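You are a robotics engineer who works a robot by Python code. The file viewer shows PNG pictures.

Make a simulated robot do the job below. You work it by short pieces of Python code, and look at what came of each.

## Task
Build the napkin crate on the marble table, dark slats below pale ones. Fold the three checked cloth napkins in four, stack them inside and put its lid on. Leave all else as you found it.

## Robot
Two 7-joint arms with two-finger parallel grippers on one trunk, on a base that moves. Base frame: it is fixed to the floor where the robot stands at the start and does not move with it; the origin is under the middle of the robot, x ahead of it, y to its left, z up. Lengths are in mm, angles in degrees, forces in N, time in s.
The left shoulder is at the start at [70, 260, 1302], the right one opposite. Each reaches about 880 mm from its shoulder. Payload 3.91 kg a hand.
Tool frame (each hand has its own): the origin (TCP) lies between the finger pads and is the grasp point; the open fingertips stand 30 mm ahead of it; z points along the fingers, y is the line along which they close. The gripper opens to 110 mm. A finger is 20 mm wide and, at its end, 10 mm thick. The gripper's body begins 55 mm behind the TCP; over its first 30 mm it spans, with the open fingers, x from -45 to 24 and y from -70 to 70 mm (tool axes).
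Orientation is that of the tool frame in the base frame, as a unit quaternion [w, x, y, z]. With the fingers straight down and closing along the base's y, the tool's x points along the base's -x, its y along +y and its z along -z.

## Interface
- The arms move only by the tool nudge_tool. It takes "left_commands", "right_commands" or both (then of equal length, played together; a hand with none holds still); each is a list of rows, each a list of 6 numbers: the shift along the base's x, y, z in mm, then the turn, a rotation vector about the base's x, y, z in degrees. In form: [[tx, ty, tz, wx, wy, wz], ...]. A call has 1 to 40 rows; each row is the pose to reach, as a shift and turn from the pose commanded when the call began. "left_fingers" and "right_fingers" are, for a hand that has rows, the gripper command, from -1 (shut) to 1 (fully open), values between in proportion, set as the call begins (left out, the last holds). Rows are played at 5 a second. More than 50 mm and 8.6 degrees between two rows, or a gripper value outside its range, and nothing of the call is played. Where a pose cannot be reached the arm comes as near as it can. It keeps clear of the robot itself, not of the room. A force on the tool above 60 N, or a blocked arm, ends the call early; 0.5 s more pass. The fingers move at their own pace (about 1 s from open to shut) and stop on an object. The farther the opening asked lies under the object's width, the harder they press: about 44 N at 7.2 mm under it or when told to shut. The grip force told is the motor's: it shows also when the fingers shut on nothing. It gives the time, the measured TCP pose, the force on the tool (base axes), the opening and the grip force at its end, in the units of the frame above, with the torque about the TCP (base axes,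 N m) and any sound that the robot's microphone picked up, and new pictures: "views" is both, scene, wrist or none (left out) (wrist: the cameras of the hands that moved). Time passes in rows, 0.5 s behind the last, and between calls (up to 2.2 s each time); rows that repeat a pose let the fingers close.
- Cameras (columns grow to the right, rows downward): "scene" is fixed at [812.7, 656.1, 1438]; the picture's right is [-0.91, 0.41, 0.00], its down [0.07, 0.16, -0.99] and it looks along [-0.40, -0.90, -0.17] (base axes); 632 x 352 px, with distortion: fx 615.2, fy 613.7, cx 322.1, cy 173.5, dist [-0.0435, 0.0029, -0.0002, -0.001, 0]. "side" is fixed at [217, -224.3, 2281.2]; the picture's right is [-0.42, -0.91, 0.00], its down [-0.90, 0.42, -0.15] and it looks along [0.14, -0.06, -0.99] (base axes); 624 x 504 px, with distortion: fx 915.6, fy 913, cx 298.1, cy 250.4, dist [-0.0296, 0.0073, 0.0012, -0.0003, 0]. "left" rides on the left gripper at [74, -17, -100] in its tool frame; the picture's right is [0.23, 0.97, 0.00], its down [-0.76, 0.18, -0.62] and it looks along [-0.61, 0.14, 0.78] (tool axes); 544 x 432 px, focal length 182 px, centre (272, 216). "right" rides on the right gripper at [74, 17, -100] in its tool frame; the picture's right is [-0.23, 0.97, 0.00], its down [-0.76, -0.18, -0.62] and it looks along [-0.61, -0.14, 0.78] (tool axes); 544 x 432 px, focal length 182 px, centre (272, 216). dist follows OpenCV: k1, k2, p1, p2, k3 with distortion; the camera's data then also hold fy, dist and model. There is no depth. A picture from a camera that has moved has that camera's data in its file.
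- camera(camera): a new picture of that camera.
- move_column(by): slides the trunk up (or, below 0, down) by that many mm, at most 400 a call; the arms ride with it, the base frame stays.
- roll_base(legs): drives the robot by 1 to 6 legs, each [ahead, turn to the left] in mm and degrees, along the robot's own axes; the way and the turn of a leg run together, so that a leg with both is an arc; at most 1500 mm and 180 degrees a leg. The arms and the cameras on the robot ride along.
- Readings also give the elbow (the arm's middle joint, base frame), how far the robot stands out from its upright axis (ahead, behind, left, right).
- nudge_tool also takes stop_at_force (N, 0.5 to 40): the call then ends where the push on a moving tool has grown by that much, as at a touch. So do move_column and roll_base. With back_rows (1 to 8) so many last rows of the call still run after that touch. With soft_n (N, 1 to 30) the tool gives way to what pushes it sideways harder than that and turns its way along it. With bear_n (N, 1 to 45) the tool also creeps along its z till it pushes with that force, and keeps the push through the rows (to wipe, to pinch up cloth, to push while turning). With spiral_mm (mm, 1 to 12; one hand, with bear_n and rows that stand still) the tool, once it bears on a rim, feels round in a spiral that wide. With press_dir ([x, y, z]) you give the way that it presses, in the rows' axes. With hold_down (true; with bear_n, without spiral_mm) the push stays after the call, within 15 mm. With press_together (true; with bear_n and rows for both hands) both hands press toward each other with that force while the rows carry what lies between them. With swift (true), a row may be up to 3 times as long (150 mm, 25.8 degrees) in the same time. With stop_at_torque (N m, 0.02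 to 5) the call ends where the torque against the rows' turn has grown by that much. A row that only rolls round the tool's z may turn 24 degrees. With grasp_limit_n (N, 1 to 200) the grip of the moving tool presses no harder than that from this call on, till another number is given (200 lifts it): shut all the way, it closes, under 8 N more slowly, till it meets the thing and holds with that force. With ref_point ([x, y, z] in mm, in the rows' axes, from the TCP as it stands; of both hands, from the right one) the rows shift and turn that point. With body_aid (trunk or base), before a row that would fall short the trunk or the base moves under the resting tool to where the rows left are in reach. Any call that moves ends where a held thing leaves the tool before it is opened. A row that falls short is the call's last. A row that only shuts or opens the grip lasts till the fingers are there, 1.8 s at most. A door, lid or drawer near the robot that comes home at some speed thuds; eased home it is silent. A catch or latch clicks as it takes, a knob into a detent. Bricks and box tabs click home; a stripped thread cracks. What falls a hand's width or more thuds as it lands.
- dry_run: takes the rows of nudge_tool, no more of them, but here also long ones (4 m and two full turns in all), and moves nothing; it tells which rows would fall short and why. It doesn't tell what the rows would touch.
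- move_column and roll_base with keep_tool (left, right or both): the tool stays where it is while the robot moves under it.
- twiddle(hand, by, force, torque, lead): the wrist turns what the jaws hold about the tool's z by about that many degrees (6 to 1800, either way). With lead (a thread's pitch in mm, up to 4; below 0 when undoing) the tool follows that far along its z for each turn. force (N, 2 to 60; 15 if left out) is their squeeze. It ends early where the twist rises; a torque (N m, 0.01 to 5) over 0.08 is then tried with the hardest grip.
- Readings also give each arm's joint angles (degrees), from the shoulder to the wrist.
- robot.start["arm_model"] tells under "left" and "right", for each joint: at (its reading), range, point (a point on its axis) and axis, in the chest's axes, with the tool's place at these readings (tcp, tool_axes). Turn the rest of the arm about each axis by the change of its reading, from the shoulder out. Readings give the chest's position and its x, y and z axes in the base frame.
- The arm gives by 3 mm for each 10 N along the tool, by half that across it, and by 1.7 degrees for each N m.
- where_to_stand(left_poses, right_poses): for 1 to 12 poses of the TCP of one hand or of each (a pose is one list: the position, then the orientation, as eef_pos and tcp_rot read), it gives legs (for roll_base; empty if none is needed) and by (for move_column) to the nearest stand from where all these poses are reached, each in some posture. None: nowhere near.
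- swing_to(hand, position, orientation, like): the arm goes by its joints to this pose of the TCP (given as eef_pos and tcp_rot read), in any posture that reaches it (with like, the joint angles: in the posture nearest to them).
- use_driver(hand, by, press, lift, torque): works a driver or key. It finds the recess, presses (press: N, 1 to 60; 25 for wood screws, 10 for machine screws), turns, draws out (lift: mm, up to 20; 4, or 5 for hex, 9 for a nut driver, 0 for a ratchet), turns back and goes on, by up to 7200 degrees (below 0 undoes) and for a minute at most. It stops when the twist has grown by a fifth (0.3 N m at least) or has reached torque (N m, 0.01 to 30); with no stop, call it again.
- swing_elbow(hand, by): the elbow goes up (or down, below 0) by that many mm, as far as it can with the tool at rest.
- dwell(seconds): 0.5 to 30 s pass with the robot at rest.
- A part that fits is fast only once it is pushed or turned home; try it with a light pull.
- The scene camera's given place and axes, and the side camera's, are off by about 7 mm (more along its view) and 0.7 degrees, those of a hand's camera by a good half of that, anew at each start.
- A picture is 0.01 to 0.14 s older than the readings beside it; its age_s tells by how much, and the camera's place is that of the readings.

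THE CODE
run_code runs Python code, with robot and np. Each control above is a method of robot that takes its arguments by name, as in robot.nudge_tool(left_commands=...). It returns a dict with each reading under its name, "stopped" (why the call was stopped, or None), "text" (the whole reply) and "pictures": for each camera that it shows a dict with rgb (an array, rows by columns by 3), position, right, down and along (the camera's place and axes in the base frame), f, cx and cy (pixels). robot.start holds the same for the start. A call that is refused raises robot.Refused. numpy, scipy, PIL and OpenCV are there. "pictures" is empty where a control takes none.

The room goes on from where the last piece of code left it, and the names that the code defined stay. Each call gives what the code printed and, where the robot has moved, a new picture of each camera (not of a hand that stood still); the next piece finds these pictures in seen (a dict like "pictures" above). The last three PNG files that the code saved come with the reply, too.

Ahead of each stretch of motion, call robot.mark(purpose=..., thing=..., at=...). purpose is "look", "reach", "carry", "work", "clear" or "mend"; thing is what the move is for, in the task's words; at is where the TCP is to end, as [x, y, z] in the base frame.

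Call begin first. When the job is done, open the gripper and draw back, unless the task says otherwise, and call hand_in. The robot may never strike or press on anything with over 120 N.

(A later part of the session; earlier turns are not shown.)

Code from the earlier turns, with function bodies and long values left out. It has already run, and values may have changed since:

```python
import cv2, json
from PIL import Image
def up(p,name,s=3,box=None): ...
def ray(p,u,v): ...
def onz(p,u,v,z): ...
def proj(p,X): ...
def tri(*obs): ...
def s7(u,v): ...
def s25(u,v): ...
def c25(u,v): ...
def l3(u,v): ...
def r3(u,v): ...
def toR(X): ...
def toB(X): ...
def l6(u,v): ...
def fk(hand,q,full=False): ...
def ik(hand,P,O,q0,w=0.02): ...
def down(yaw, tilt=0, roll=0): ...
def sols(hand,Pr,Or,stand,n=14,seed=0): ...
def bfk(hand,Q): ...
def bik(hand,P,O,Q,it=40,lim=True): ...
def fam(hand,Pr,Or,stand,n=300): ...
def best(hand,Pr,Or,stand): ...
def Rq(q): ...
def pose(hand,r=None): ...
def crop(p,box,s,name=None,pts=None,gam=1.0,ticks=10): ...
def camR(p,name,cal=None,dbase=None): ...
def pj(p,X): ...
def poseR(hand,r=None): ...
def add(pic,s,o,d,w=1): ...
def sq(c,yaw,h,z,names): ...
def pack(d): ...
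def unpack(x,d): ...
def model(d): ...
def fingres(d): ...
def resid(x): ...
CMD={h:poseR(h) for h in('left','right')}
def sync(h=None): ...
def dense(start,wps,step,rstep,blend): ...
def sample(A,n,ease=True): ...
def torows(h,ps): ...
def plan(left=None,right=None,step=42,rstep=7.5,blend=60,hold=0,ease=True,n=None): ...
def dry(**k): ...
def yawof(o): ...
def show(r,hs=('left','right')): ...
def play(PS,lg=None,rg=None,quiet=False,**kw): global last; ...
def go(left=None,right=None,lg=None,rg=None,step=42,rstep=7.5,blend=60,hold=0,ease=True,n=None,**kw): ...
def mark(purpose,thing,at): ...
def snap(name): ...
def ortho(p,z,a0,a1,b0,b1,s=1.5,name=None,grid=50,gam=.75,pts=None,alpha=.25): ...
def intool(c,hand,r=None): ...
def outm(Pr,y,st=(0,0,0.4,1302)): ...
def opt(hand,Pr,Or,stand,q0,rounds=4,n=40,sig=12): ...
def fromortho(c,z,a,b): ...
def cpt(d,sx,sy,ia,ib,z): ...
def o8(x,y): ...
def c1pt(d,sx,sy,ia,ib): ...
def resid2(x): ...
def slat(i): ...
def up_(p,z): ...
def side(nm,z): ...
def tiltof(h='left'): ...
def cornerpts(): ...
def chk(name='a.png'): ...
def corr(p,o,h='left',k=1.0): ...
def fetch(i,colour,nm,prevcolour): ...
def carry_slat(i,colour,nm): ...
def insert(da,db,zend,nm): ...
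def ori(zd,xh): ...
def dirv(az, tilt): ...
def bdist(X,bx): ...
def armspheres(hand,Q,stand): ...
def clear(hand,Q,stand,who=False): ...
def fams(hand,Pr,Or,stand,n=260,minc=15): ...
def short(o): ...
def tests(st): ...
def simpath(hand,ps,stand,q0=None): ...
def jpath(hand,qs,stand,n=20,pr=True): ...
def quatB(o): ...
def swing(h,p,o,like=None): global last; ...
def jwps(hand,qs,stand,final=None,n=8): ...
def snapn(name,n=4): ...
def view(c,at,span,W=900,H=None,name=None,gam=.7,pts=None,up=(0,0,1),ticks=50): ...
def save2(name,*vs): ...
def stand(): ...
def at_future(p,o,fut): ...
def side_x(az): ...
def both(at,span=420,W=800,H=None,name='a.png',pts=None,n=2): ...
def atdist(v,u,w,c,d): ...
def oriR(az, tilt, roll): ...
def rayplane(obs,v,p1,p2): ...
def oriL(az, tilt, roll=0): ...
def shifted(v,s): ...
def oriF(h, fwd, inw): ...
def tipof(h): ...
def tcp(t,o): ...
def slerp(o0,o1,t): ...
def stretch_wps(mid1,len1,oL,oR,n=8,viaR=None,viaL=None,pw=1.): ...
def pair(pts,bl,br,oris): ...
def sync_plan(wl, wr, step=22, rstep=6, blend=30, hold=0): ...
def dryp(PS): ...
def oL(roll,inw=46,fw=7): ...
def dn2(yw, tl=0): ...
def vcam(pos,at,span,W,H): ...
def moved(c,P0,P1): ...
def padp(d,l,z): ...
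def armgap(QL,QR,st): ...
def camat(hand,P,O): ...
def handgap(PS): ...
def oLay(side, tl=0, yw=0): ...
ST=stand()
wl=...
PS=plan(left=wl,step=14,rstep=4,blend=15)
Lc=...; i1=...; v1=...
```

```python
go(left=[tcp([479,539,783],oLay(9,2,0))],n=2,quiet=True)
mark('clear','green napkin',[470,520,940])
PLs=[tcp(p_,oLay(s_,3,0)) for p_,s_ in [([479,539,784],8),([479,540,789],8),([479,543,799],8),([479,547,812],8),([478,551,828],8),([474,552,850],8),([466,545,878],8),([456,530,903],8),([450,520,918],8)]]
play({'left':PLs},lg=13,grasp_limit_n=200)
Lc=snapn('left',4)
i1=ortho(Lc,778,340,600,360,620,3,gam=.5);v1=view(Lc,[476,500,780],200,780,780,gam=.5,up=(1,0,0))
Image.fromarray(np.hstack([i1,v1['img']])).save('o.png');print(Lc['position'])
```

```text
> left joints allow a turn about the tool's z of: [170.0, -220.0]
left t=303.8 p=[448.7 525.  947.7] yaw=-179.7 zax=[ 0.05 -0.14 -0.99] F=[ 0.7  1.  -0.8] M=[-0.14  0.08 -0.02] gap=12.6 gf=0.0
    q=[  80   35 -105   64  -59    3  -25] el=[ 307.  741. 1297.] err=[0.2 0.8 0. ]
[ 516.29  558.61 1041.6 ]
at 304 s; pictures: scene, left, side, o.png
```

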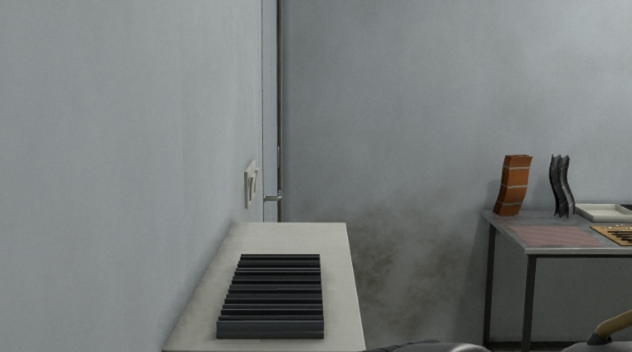

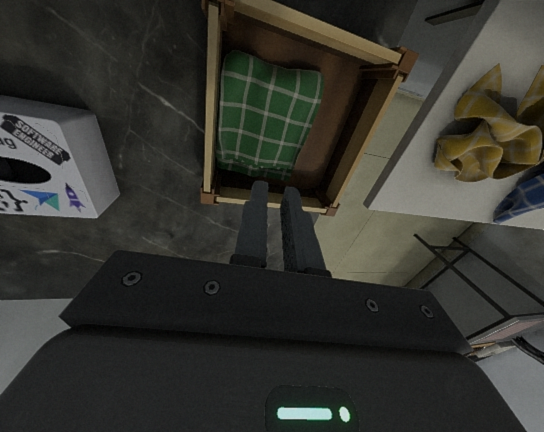

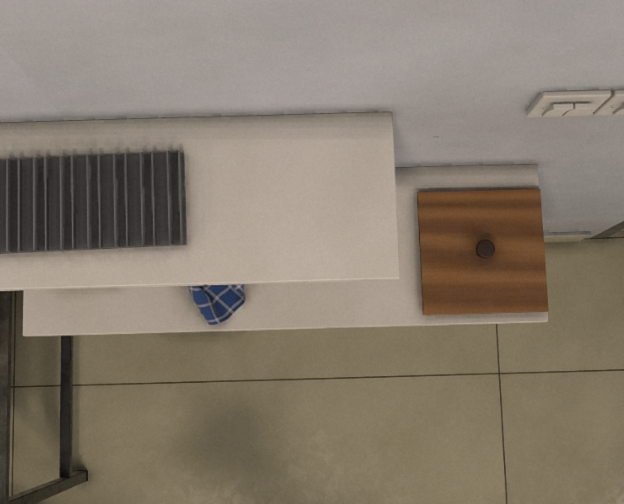

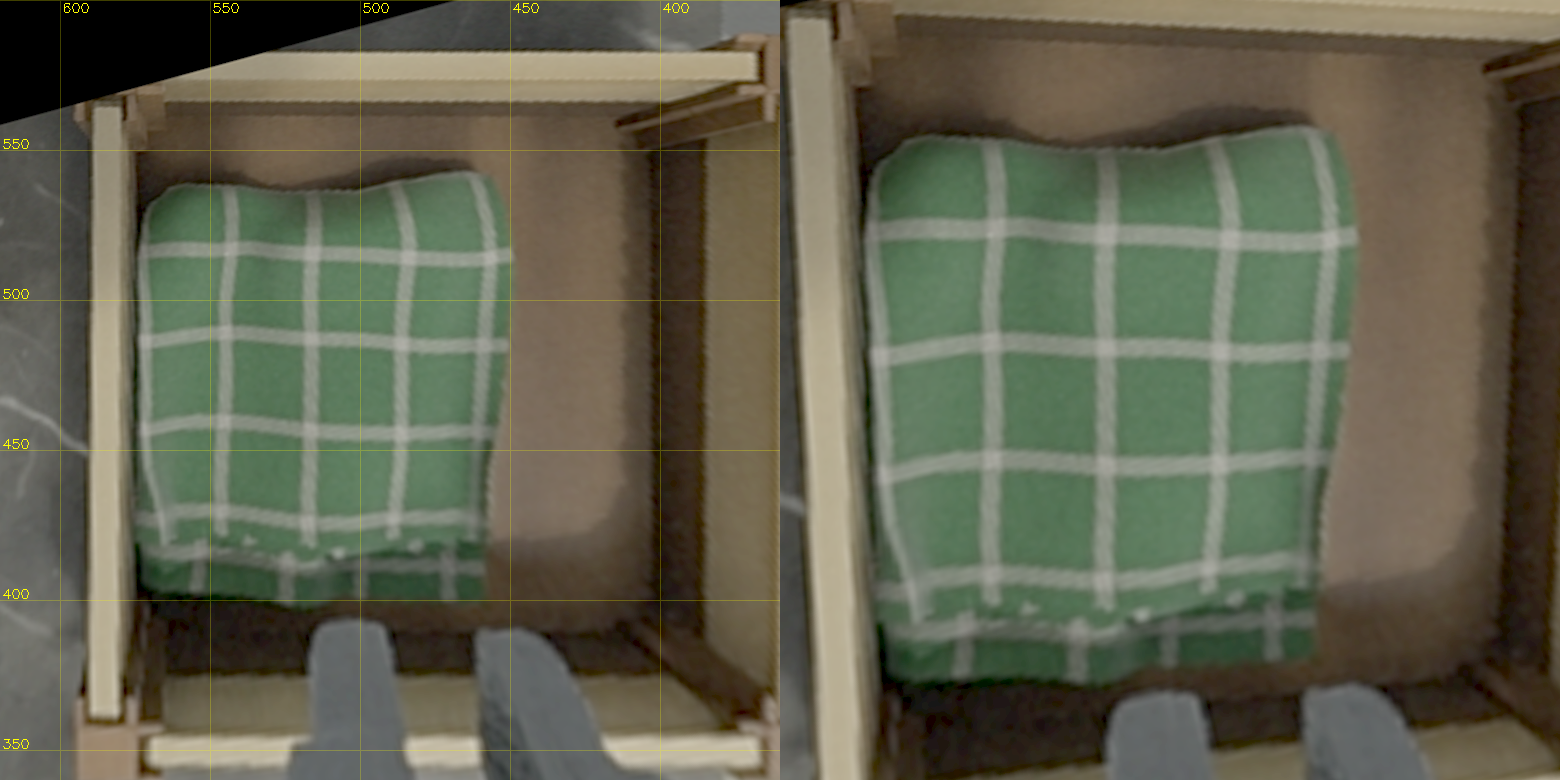

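```python
Ly0=snapn('left',10)
v1=view(Ly0,[540,215,835],260,1000,900,gam=.6)
i1=ortho(Ly0,826,390,650,40,330,3.46,gam=.6)
Image.fromarray(np.hstack([v1['img'],cv2.resize(i1,(i1.shape[1],900))])).save('a.png')
```

```text
at 304 s; pictures: none, as the robot has not moved
```

```python
import os
print(os.getcwd(),v1['img'].shape,i1.shape,os.path.getsize('a.png'))
Image.fromarray(v1['img']).save('y1.png');Image.fromarray(i1).save('y2.png')
```

```text
/workdir/runs/start0 (900, 1000, 3) (899, 1003, 3) 815210
at 304 s; pictures: y1.png, y2.png
```

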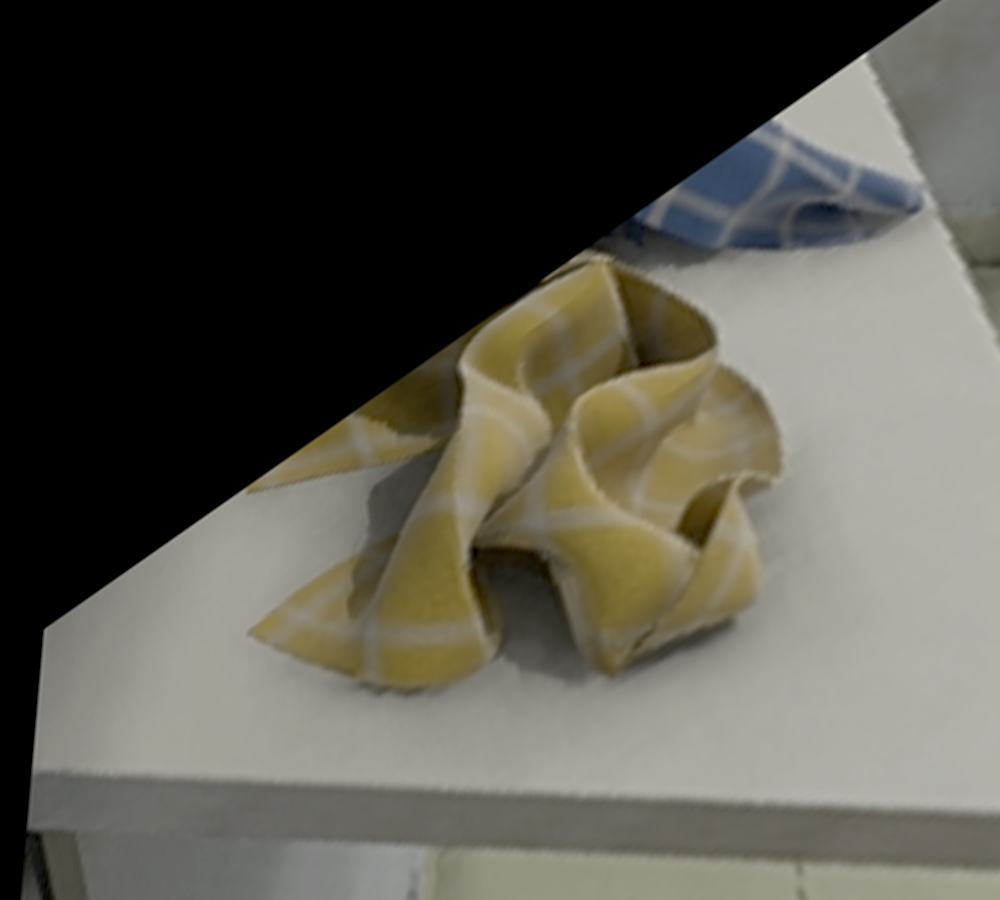

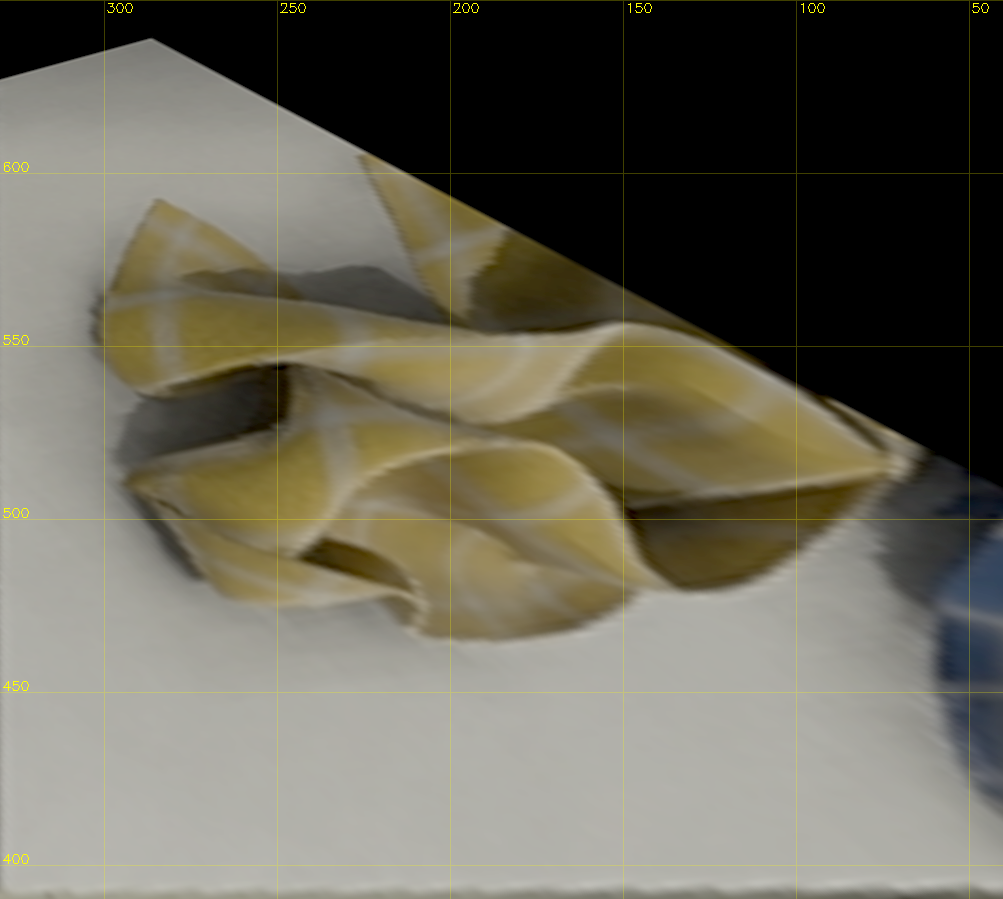

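```python
FUT=(-271.6,587.2,3.0,1359)
print('R at heap');
for tp,az,tl in [([480,225,840],-10,55),([480,225,840],-10,65),([500,250,835],-10,55)]:
    print(tp,az,tl,fams('right',*tcp(tp,dn2(az,tl)),FUT,n=150))
print('R hold')
for tp,az,tl in [([270,560,1290],25,85),([290,540,1280],20,80),([290,540,1250],20,70)]:
    print(tp,az,tl,fams('right',*tcp(tp,dn2(az,tl)),FUT,n=150))
print('L pre')
for tp,az,tl,ro in [([150,720,950],-40,105,0),([190,680,960],-40,120,0),([280,560,1010],-40,135,0),([280,560,1010],-10,135,0),([280,560,1010],-70,135,0),([280,560,1010],-40,135,-90),([280,560,1010],-40,135,90)]:
    print(tp,az,tl,ro,fams('left',*tcp(tp,oriL(az,tl,ro)),FUT,n=150))
```

```text
R at heap
[480, 225, 840] -10 55 {'OUT': (12, array([ 68, -10, 133,  58,  -5, -33,  58]), array([ 150,  395, 1199]), 34), 'DN': (53, array([  36,   31,  -56,   58,    5,  -31, -114]), array([  34,  170, 1097]), 34), 'IN': (55, array([ 49,  35, -86,  58,   5, -33, -88]), array([  69,  154, 1144]), 34)}
[480, 225, 840] -10 65 {'OUT': (11, array([ 62, -10, 135,  53, -21, -37,  65]), array([ 133,  392, 1166]), 17), 'DN': (50, array([  33,   28,  -57,   53,   20,  -23, -120]), array([  21,  189, 1077]), 17), 'IN': (51, array([  36,   30,  -66,   53,   21,  -25, -112]), array([  31,  180, 1089]), 17)}
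[500, 250, 835] -10 55 {'OUT': (12, array([ 66, -11, 132,  50,  -6, -26,  59]), array([ 145,  396, 1189]), 29), 'DN': (48, array([  40,   26,  -58,   50,    5,  -30, -113]), array([  55,  201, 1099]), 29), 'IN': (48, array([ 55,  29, -98,  50,   3, -32, -76]), array([  99,  188, 1156]), 29)}
R hold
[270, 560, 1290] 25 85 {'DN': (3, array([ 61,  29, -59, 141, -33, -85, -86]), array([ 128,  191, 1205]), 143), 'IN': (3, array([ 124,   13, -138,  141,   -5,  -88,  -36]), array([ 136,  281, 1550]), 143)}
[290, 540, 1280] 20 80 {'DN': (5, array([  51,   26,  -54,  139,   -8,  -88, -118]), array([ 104,  203, 1154]), 158), 'IN': (5, array([  62,   31,  -69,  138,   -1,  -88, -111]), array([ 125,  176, 1213]), 158)}
[290, 540, 1250] 20 70 {'DN': (7, array([  33,    6,  -33,  137,    0,  -95, -157]), array([  43,  318, 1059]), 83), 'IN': (7, array([  57,   26,  -70,  137,   34,  -94, -148]), array([ 121,  208, 1177]), 163)}
L pre
[150, 720, 950] -40 105 0 {'OUT': (49, array([  2,  35, -64,  95,  32,  31, -61]), array([-199, 1048, 1035]), 81), 'DN': (48, array([  0,  34, -58,  95,  27,  31, -63]), array([-211, 1042, 1031]), 81)}
[190, 680, 960] -40 120 0 {'OUT': (42, array([  8,  21, -63,  75,  41,  48, -52]), array([-156,  962, 1001]), 29), 'DN': (43, array([  7,  20, -60,  76,  36,  49, -55]), array([-163,  960,  999]), 29)}
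[280, 560, 1010] -40 135 0 {'DN': (13, array([  26,   -9,  -23,   29,  -51,   75, -125]), array([ -21,  788, 1039]), 19), 'IN': (2, array([  45,  -20,  131,   14,   58, -113,   47]), array([  31,  759, 1086]), 34)}
[280, 560, 1010] -10 135 0 {}
[280, 560, 1010] -70 135 0 {'DN': (17, array([ 35,  -6, -52,  23,  -6,  90, -62]), array([  16,  801, 1062]), 34), 'IN': (5, array([  45,  -16,  124,   10,   21, -109,  104]), array([  39,  782, 1085]), 34)}
[280, 560, 1010] -40 135 -90 {'DN': (13, array([ 26,  -9, -23,  29, -50,  75, 146]), array([ -23,  789, 1038]), 18), 'IN': (0, array([  46,  -21,  129,   18,   57, -115,  -42]), array([  35,  751, 1092]), 34)}
[280, 560, 1010] -40 135 90 {'DN': (13, array([ 26,  -9, -23,  30, -49,  74, -33]), array([ -26,  789, 1036]), 16), 'IN': (4, array([  42,  -17,  136,    7,   58, -106,  136]), array([  21,  776, 1071]), 34)}
at 304 s; pictures: none, as the robot has not moved
```

```python
futL=tcp([140,790,955],oriL(-40,102,0));preL=at_future(*futL,FUT)
wl=[(np.array([330,540,985.]),slerp(CMD['left'][1],preL[1],.4)),preL]
PS=plan(left=wl,step=40,rstep=8,blend=60)
ok=dryp(PS);Q=simpath('left',PS['left'],ST);print(Q[::3].round().astype(int),clear('left',Q[:,:7],ST,True))
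```

```text
14 rows: every row is in reach
[[  80   39 -103   71  -57    0  -23    0]
 [  70   58  -95  100  -34   -9  -20    0]
 [  52   66  -94  111    0   -9  -32    0]
 [  33   60  -95  109   34    5  -45    0]
 [  19   49  -93   98   56   23  -46    0]] {}
at 304 s; pictures: scene, side
```

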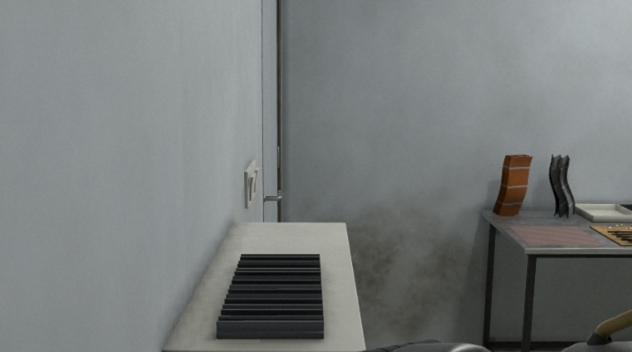

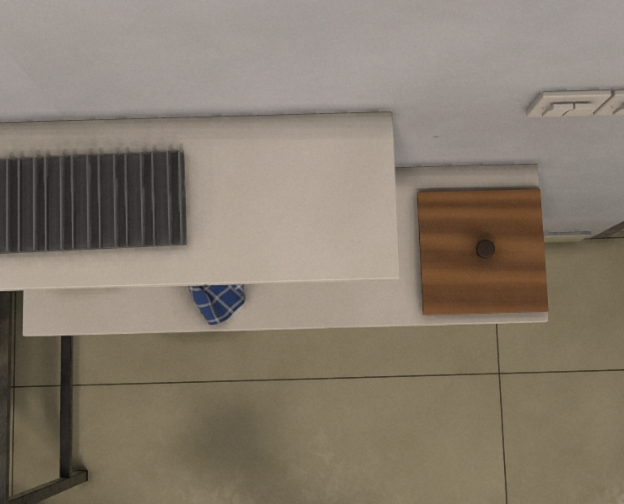

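```python
mark('clear','green napkin',preL[0])
play(PS,lg=34)
mark('reach','yellow napkin',[300,240,930])
last=robot.roll_base(legs=[[0,36.6]]);sync();show(last);ST=stand();print(ST)
Ry0=snapn('right',8)
v1=view(Ry0,[520,200,835],300,950,800,gam=.6)
i1=ortho(Ry0,826,390,650,20,330,3.08,gam=.6)
Image.fromarray(np.hstack([v1['img'],i1[:800]])).save('a.png')
```

```text
> left joints allow a turn about the tool's z of: [130.0, -230.0]
left t=307.1 p=[172.3 528.  949.2] yaw=14.3 zax=[ 0.22 -0.95  0.21] F=[ 0.4  1.  -0.9] M=[-0.1  -0.04 -0.11] gap=33.6 gf=0.1
    q=[ 17  47 -92  96  58  26 -46] el=[ 142.  928. 1089.] err=[0.2 0.8 0.4]
left t=309.5 p=[121.  802.4 948.5] yaw=50.2 zax=[ 0.74 -0.64  0.21] F=[-0.3  1.1 -0.8] M=[-0.06 -0.09 -0.1 ] gap=33.6 gf=0.1
    q=[ 17  47 -92  96  58  26 -46] el=[-140. 1106. 1088.] err=[0. 0. 0.]
right t=309.5 p=[224.2 257.4 955. ] yaw=178.5 zax=[ 0.58 -0.02 -0.82] F=[-1.  -0.4  0.8] M=[ 0.06 -0.06  0.03] gap=31.8 gf=0.0
    q=[  81   56 -123  120  -29  -52  -45] el=[  46.   39. 1307.] err=[0. 0. 0.]
(np.float64(-271.44203091293525), np.float64(587.4691854504891), 2.0389887433469354, np.float64(1358.7))
at 310 s; pictures: scene, right, left, side, a.png
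```

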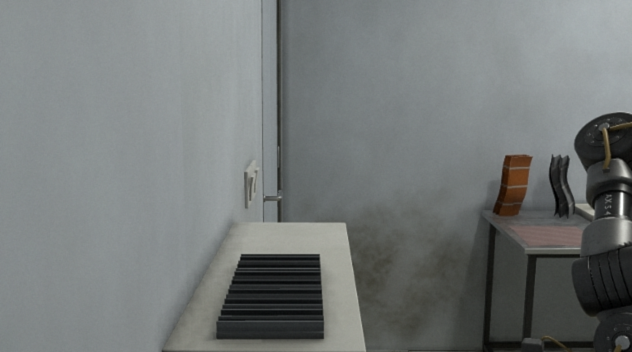

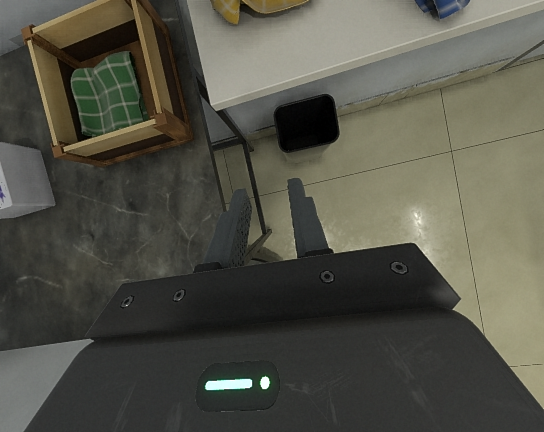

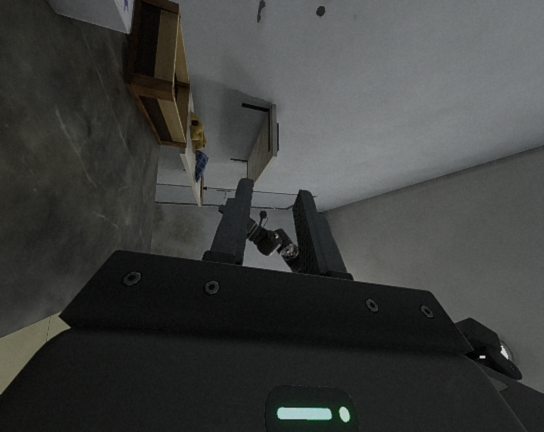

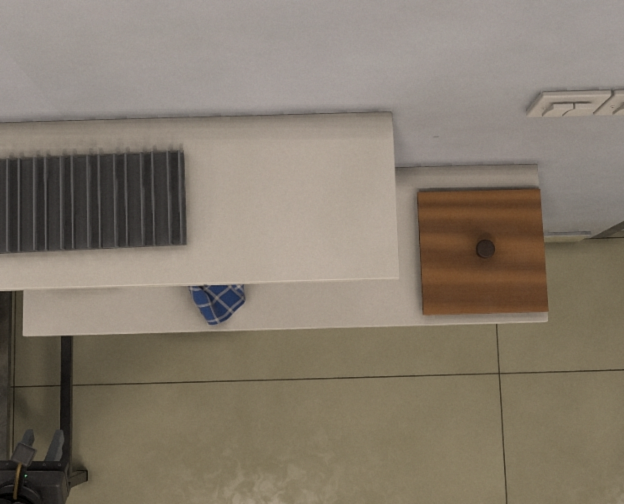

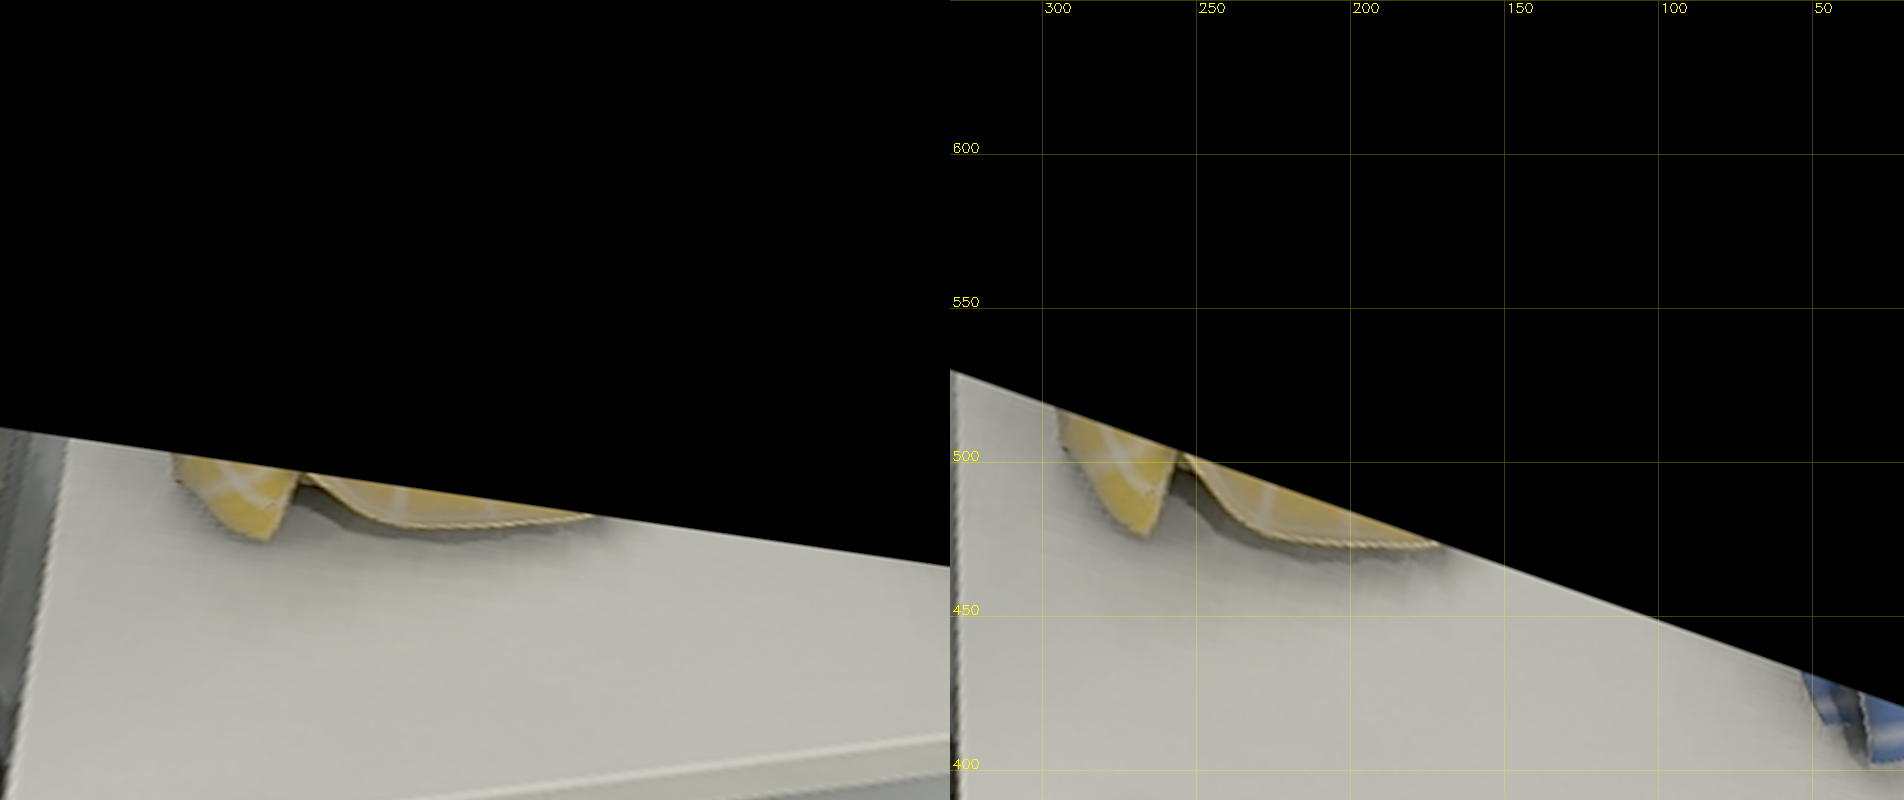

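```python
wr=[tcp([425,238,885],dn2(-4,55))]
PS=plan(right=wr,step=36)
if dryp(PS):
    mark('reach','yellow napkin',wr[-1][0])
    play(PS)
    Ry1=snapn('right',8)
    vy1=view(Ry1,[520,200,835],260,950,800,gam=.7)
    vy0=view(Ly0,[520,200,835],260,950,800,gam=.6)
    save2('a.png',vy1,vy0)
    ortho(Ry1,830,370,650,-80,330,3,'o.png');
```

```text
7 rows: every row is in reach
  > right joints allow a turn about the tool's z of: [360.0, -120.0]
right t=311.4 p=[400.6 238.9 902.9] yaw=176.0 zax=[ 0.82 -0.06 -0.58] F=[-0.7  0.   1.1] M=[ 0.02  0.05 -0.01] gap=31.8 gf=0.0
    q=[  70   42 -124   81    8  -42  -67] el=[  90.  106. 1240.] err=[ 0.1 -0.8  0.7]
at 311 s; pictures: scene, right, side, a.png, o.png
```

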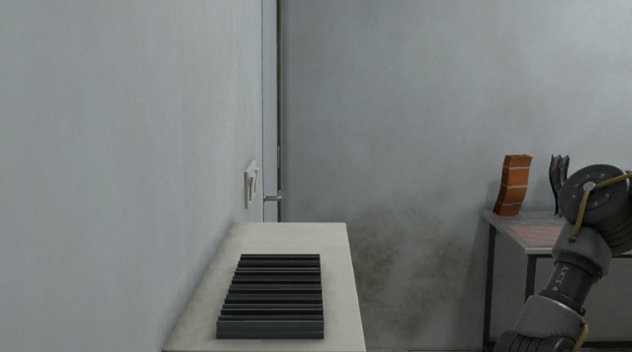

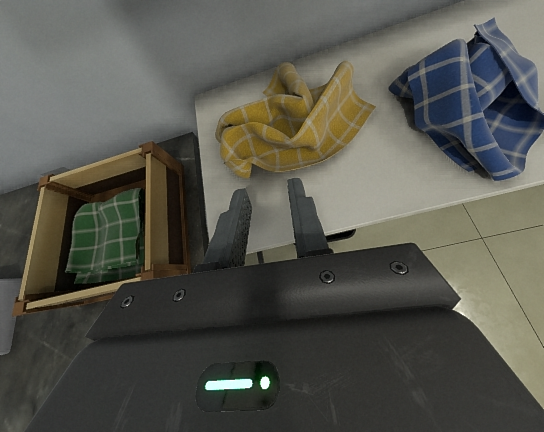

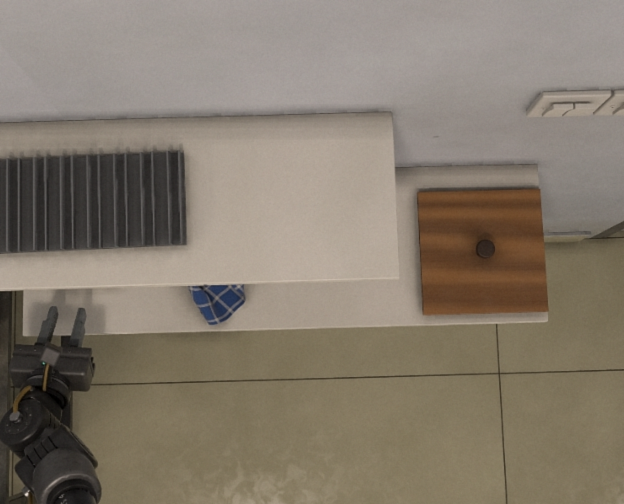

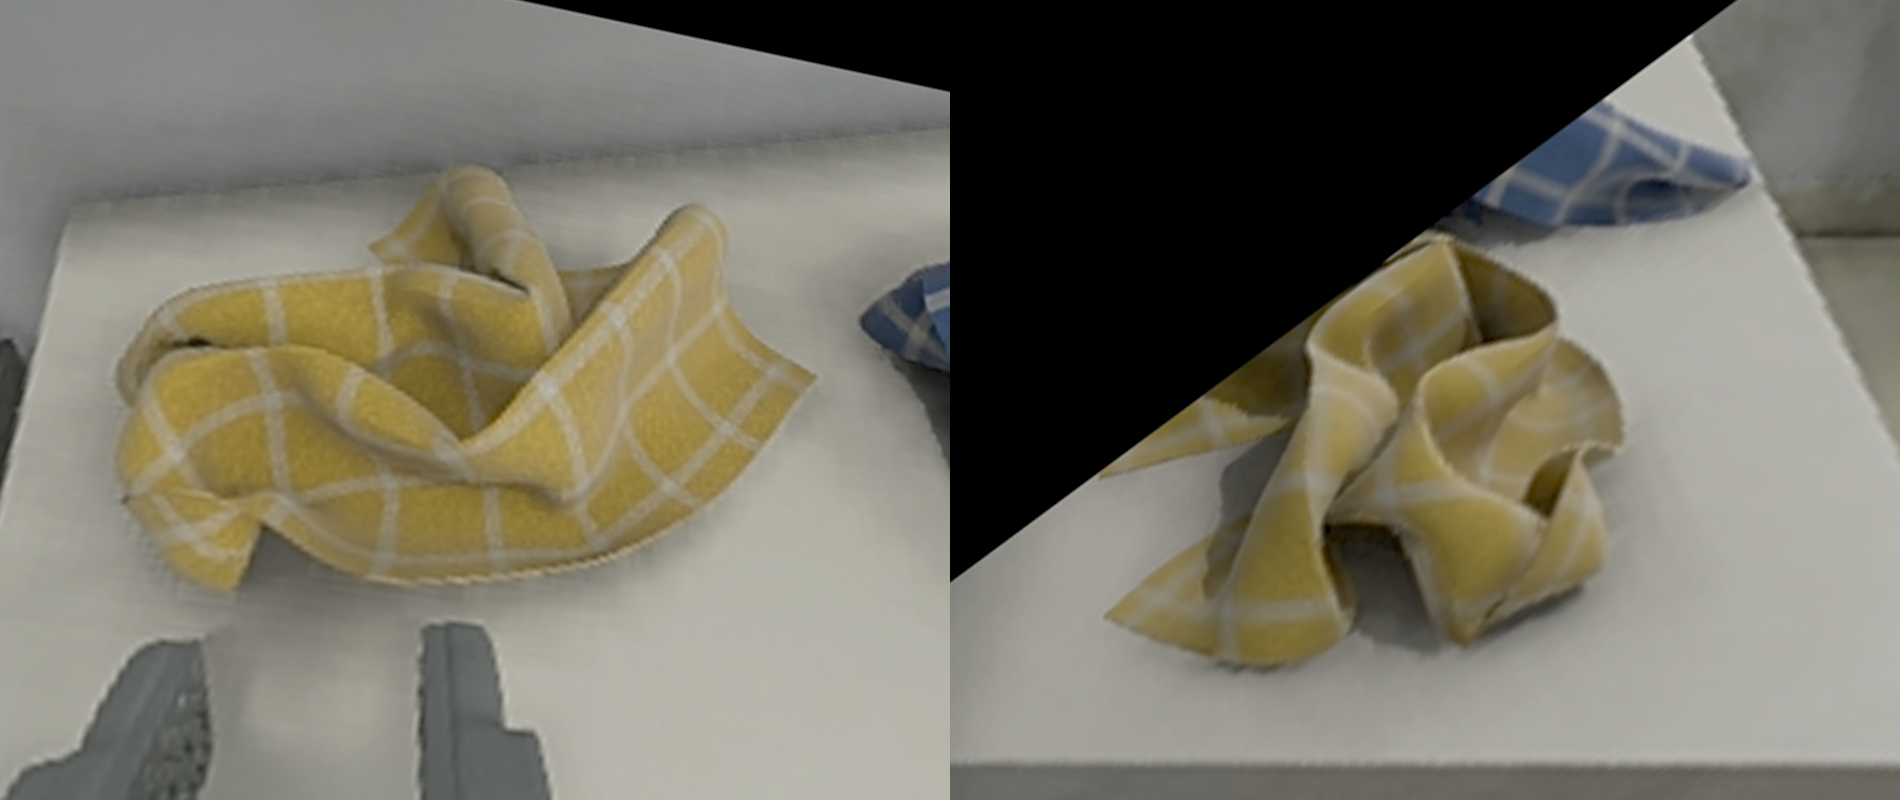

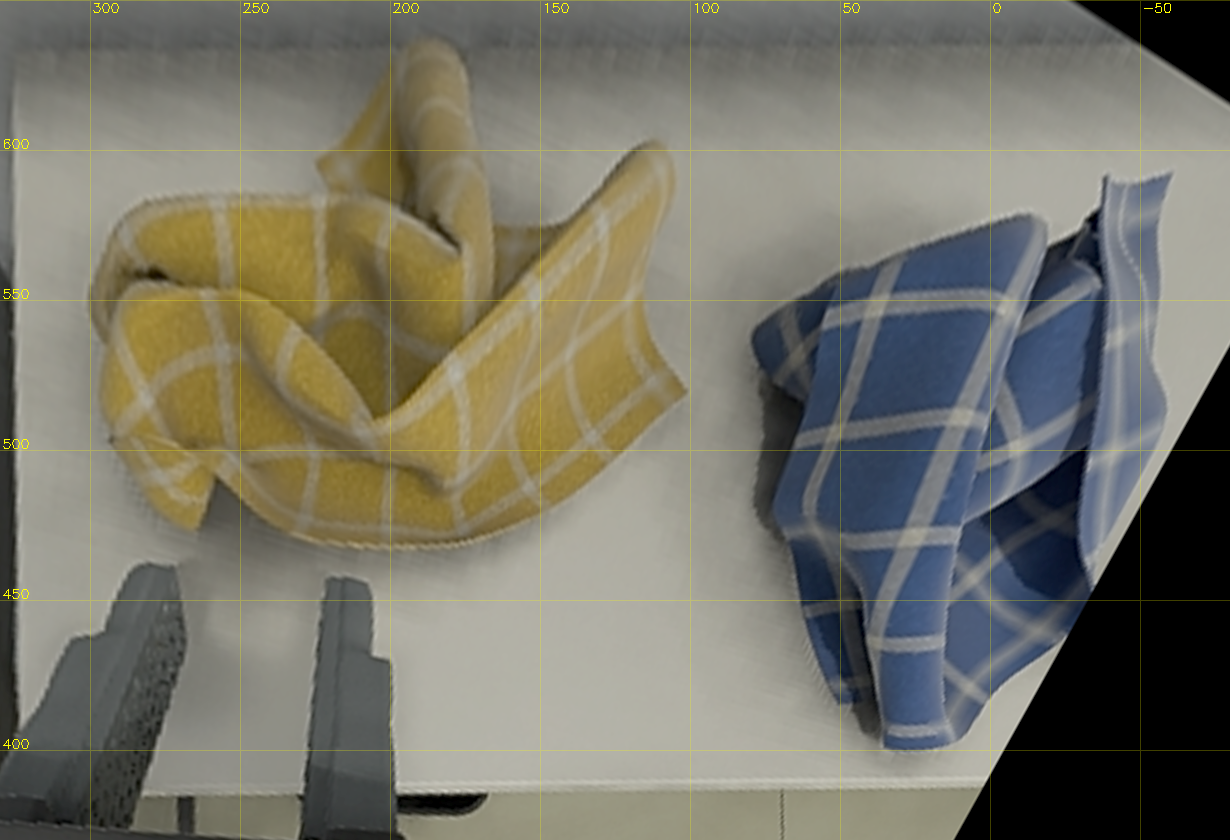

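```python
z1=view(Ry1,[490,262,835],110,900,800,gam=.7);z0=view(Ly0,[490,262,835],110,900,800,gam=.6)
save2('a.png',z1,z0)
for nm,a_,b_ in [('corner',(235,590),(640,588)),('corner2',(235,590),(655,565)),('peak',(260,520),(628,455)),('farend',(125,497),(520,640)),('topfar',(275,497),(600,520)),('edge',(380,582),(672,450))]:
    print(nm,tri((vy1,*a_),(vy0,*b_)))
```

```text
corner (array([479.2, 266. , 820.8]), [0.6, 0.6])
corner2 (array([475.8, 264.7, 826.6]), [0.6, 0.6])
peak (array([481.2, 254.2, 849.7]), [2.4, 2.4])
farend (array([508.1, 294. , 826.8]), [1.2, 1.2])
topfar (array([491.5, 254.9, 835.5]), [2.9, 2.9])
edge (array([468.1, 229.2, 836.4]), [1.4, 1.4])
at 311 s; pictures: a.png
```

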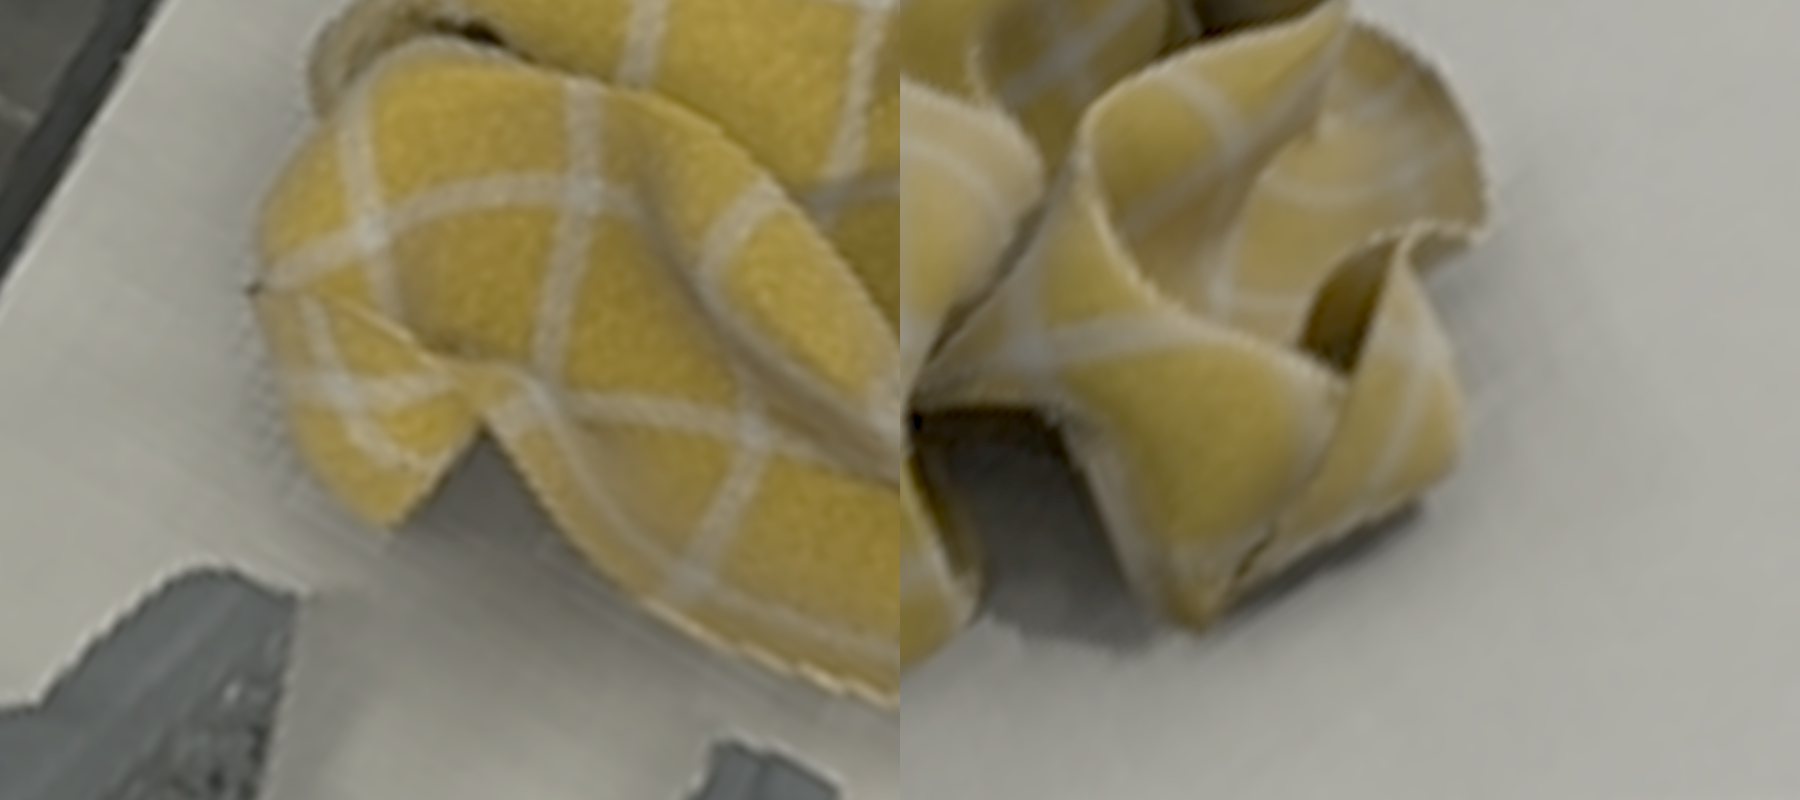

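```python
for tp,az,tl in [([270,680,1280],35,75),([285,660,1280],30,75),([285,660,1280],30,65),([280,700,1280],30,70)]:
    print(tp,az,tl,fams('right',*tcp(tp,dn2(az,tl)),ST,n=150))
for tp,az,tl,ro in [([285,660,975],-30,125,0),([285,660,975],-60,125,0),([285,660,975],-30,125,-90),([285,660,975],-60,125,90),([285,660,975],-45,135,0)]:
    print(tp,az,tl,ro,fams('left',*tcp(tp,oriL(az,tl,ro)),ST,n=150))
oY=dn2(0,55)
wr=[tcp([468,254,850],oY),tcp([493,254,832],oY)]
PS=plan(right=wr,step=22,blend=15);dryp(PS);Q=simpath('right',PS['right'],ST);print(Q[-1].round(),clear('right',Q[:,:7],ST,True))
```

```text
[270, 680, 1280] 35 75 {'DN': (10, array([  34,  -10,  -36,  127,   -6,  -85, -162]), array([  29,  423, 1065]), 39), 'IN': (17, array([ 116,    4, -109,  126,  -56,  -64,   -5]), array([ 153,  345, 1515]), 157)}
[285, 660, 1280] 30 75 {'DN': (17, array([  48,    5,  -55,  127,   15,  -87, -153]), array([ 102,  335, 1119]), 113), 'IN': (17, array([ 129,   -5, -124,  126,  -53,  -62,   14]), array([ 109,  399, 1579]), 140)}
[285, 660, 1280] 30 65 {'DN': (8, array([  38,  -15,  -31,  124,   -7,  -99, -163]), array([  47,  451, 1090]), 51), 'IN': (20, array([ 126,    3, -114,  123,  -55,  -46,    2]), array([ 123,  353, 1569]), 153)}
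[280, 700, 1280] 30 70 {'DN': (18, array([  47,   -4,  -50,  121,    2,  -92, -148]), array([  95,  394, 1119]), 92), 'IN': (14, array([ 129,   -8, -119,  120,  -54,  -51,   12]), array([ 101,  421, 1582]), 134)}
[285, 660, 975] -30 125 0 {'OUT': (24, array([ 18,   5, -63,  50,  59,  49, -39]), array([ -79,  861, 1003]), 28), 'DN': (28, array([ 15,   6, -52,  57,  42,  53, -52]), array([-98, 868, 997]), 28)}
[285, 660, 975] -60 125 0 {'OUT': (30, array([ 26,   8, -61,  38,  44,  74, -22]), array([ -31,  881, 1026]), 28), 'DN': (35, array([ 24,  12, -47,  49,   0,  72, -59]), array([ -43,  913, 1024]), 28), 'IN': (0, array([  44,   -2,  117,    2,   61, -108,   65]), array([  42,  872, 1077]), 28)}
[285, 660, 975] -30 125 -90 {'OUT': (20, array([  19,    5,  -66,   47,   64,   48, -125]), array([ -73,  857, 1005]), 25), 'DN': (28, array([  15,    6,  -52,   57,   43,   53, -142]), array([-98, 868, 997]), 28)}
[285, 660, 975] -60 125 90 {'OUT': (30, array([ 26,   7, -61,  37,  47,  74,  70]), array([ -30,  877, 1026]), 28), 'DN': (35, array([ 24,  12, -48,  49,   2,  72,  33]), array([ -43,  913, 1024]), 28), 'IN': (0, array([  45,   -5,  111,    8,   63, -115,  154]), array([  51,  853, 1084]), 28)}
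[285, 660, 975] -45 135 0 {}
6 rows: every row is in reach
[  63.   28. -122.   50.    8.  -23.  -63.    0.] {'lower': 26}
at 311 s; pictures: scene, side
```

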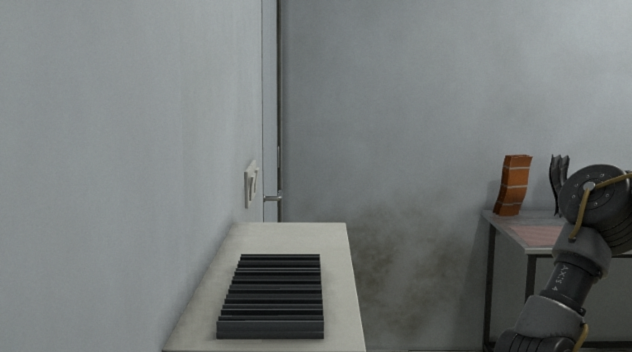

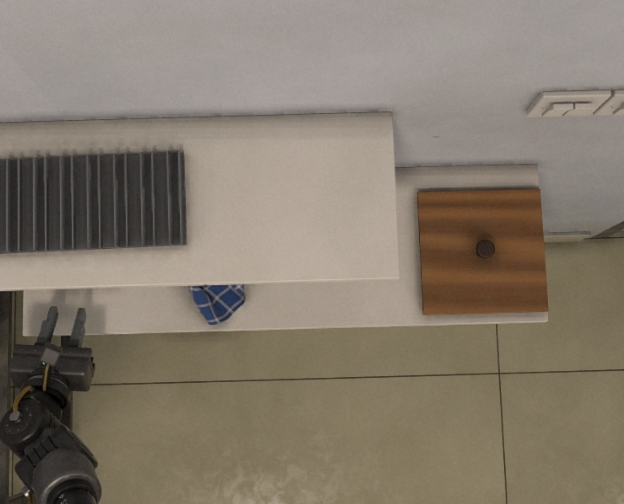

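```python
wr=[tcp([466,254,853],oY),tcp([492,254,833],oY)]
mark('reach','yellow napkin',wr[-1][0])
go(right=wr,step=22,blend=15,rg=38,quiet=True)
go(right=[CMD['right']],n=1,hold=4,rg=0,grasp_limit_n=20)
Rc=snapn('right',2);view(Rc,[490,254,835],160,800,700,name='a.png');
```

```text
> right joints allow a turn about the tool's z of: [360.0, -130.0]
right t=315.9 p=[466.8 253.4 850.1] yaw=-179.9 zax=[ 0.82  0.   -0.57] F=[-0.8 -0.5  1.1] M=[0.06 0.05 0.05] gap=2.1 gf=19.9
    q=[  62   29 -122   51    8  -24  -64] el=[ 111.  181. 1185.] err=[-0.6 -0.6 -0.1]
at 316 s; pictures: scene, right, side, a.png
```

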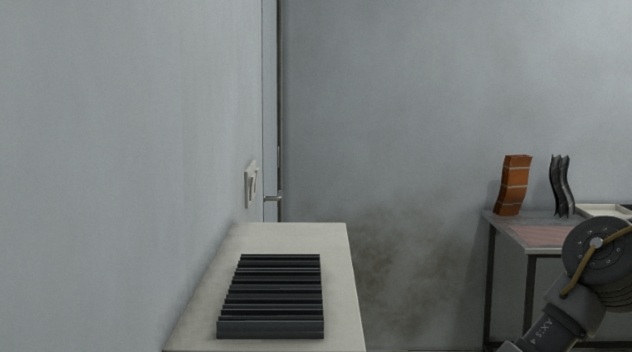

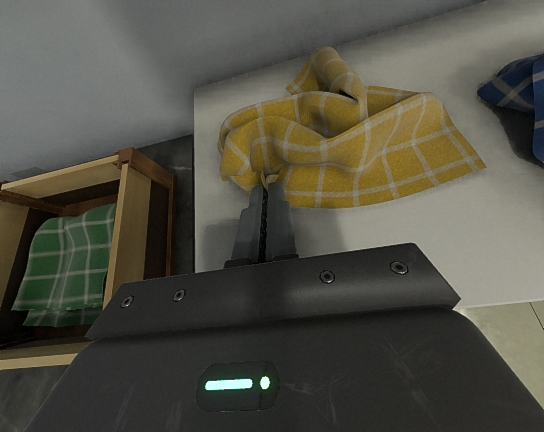

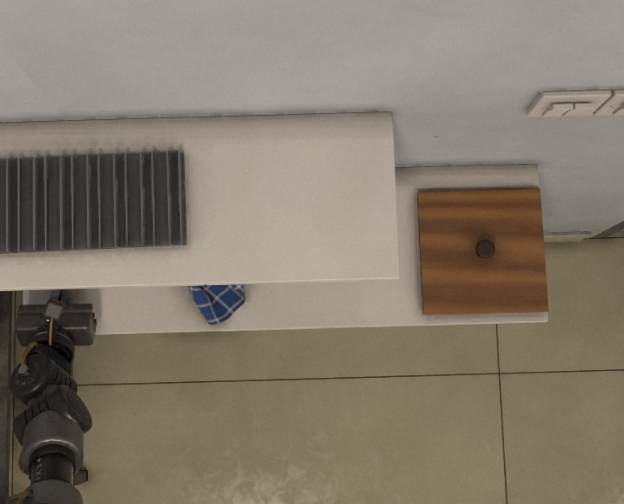

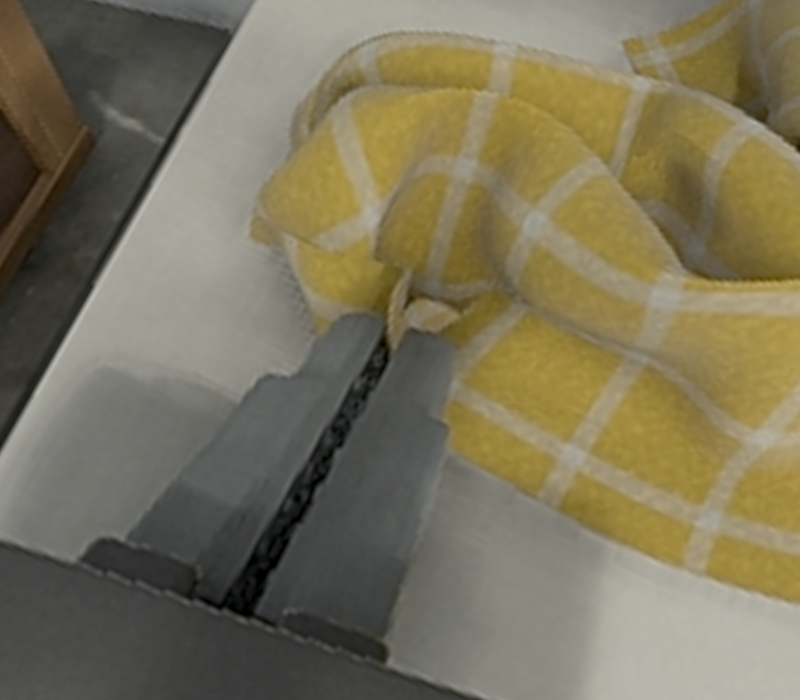

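```python
tHold=np.array([275,675,1275.])
wr=[tcp([445,254,890],oY),tcp([375,258,1000],dn2(4,58)),tcp([320,330,1150],dn2(14,62)),tcp([290,500,1240],dn2(26,68)),tcp(tHold,dn2(32,70))]
PS=plan(right=wr,step=36,blend=70)
ok=dryp(PS);Q=simpath('right',PS['right'],ST);print(Q[::3].round().astype(int),clear('right',Q[:,:7],ST,True))
```

```text
23 rows: every row is in reach
[[  65   32 -122   59    8  -28  -65    0]
 [  75   46 -125   89    9  -41  -72    0]
 [  83   56 -126  111   10  -48  -80    0]
 [  94   60 -124  126   -2  -52  -77    0]
 [ 105   54 -123  135  -17  -57  -61    0]
 [ 116   36 -126  138  -29  -62  -36    0]
 [ 128   10 -130  135  -38  -61   -5    0]
 [ 132   -5 -127  126  -43  -55    8    0]] {'lower': 42}
at 316 s; pictures: scene, side
```

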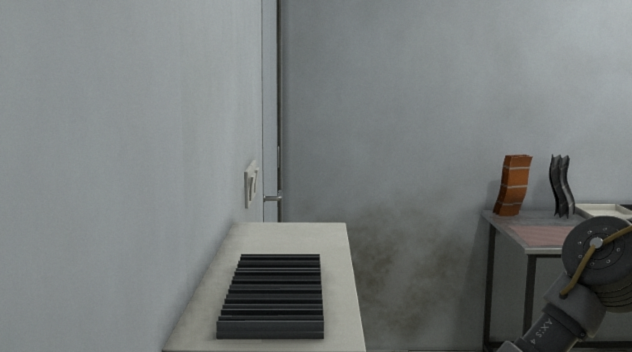

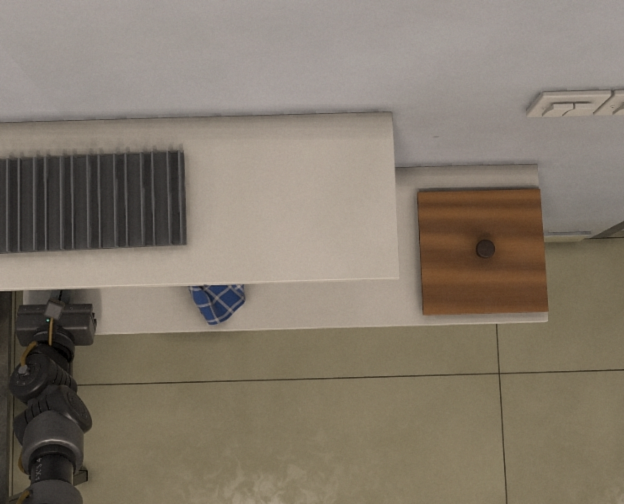

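```python
mark('carry','yellow napkin',wr[-1][0])
play(PS)
last=robot.dwell(seconds=0.8)
La=snapn('left',4);Rc=snapn('right',3)
va=view(La,tHold-[0,0,190],520,800,950,gam=.55);vr=view(Rc,tHold-[0,0,120],330,800,950,gam=.7,up=(1,0,0));save2('a.png',va,vr)
```

```text
> right joints allow a turn about the tool's z of: [170.0, -160.0]
right t=321.0 p=[ 250.5  660.4 1285.1] yaw=-147.9 zax=[ 0.8   0.5  -0.34] F=[-0.3  0.3  1.9] M=[-0.14  0.2  -0.07] gap=2.1 gf=20.3
    q=[ 130   -4 -123  125  -47  -54    7] el=[ 101.  396. 1589.] err=[-0.6  0.4 -0.2]
at 322 s; pictures: scene, right, side, a.png
```

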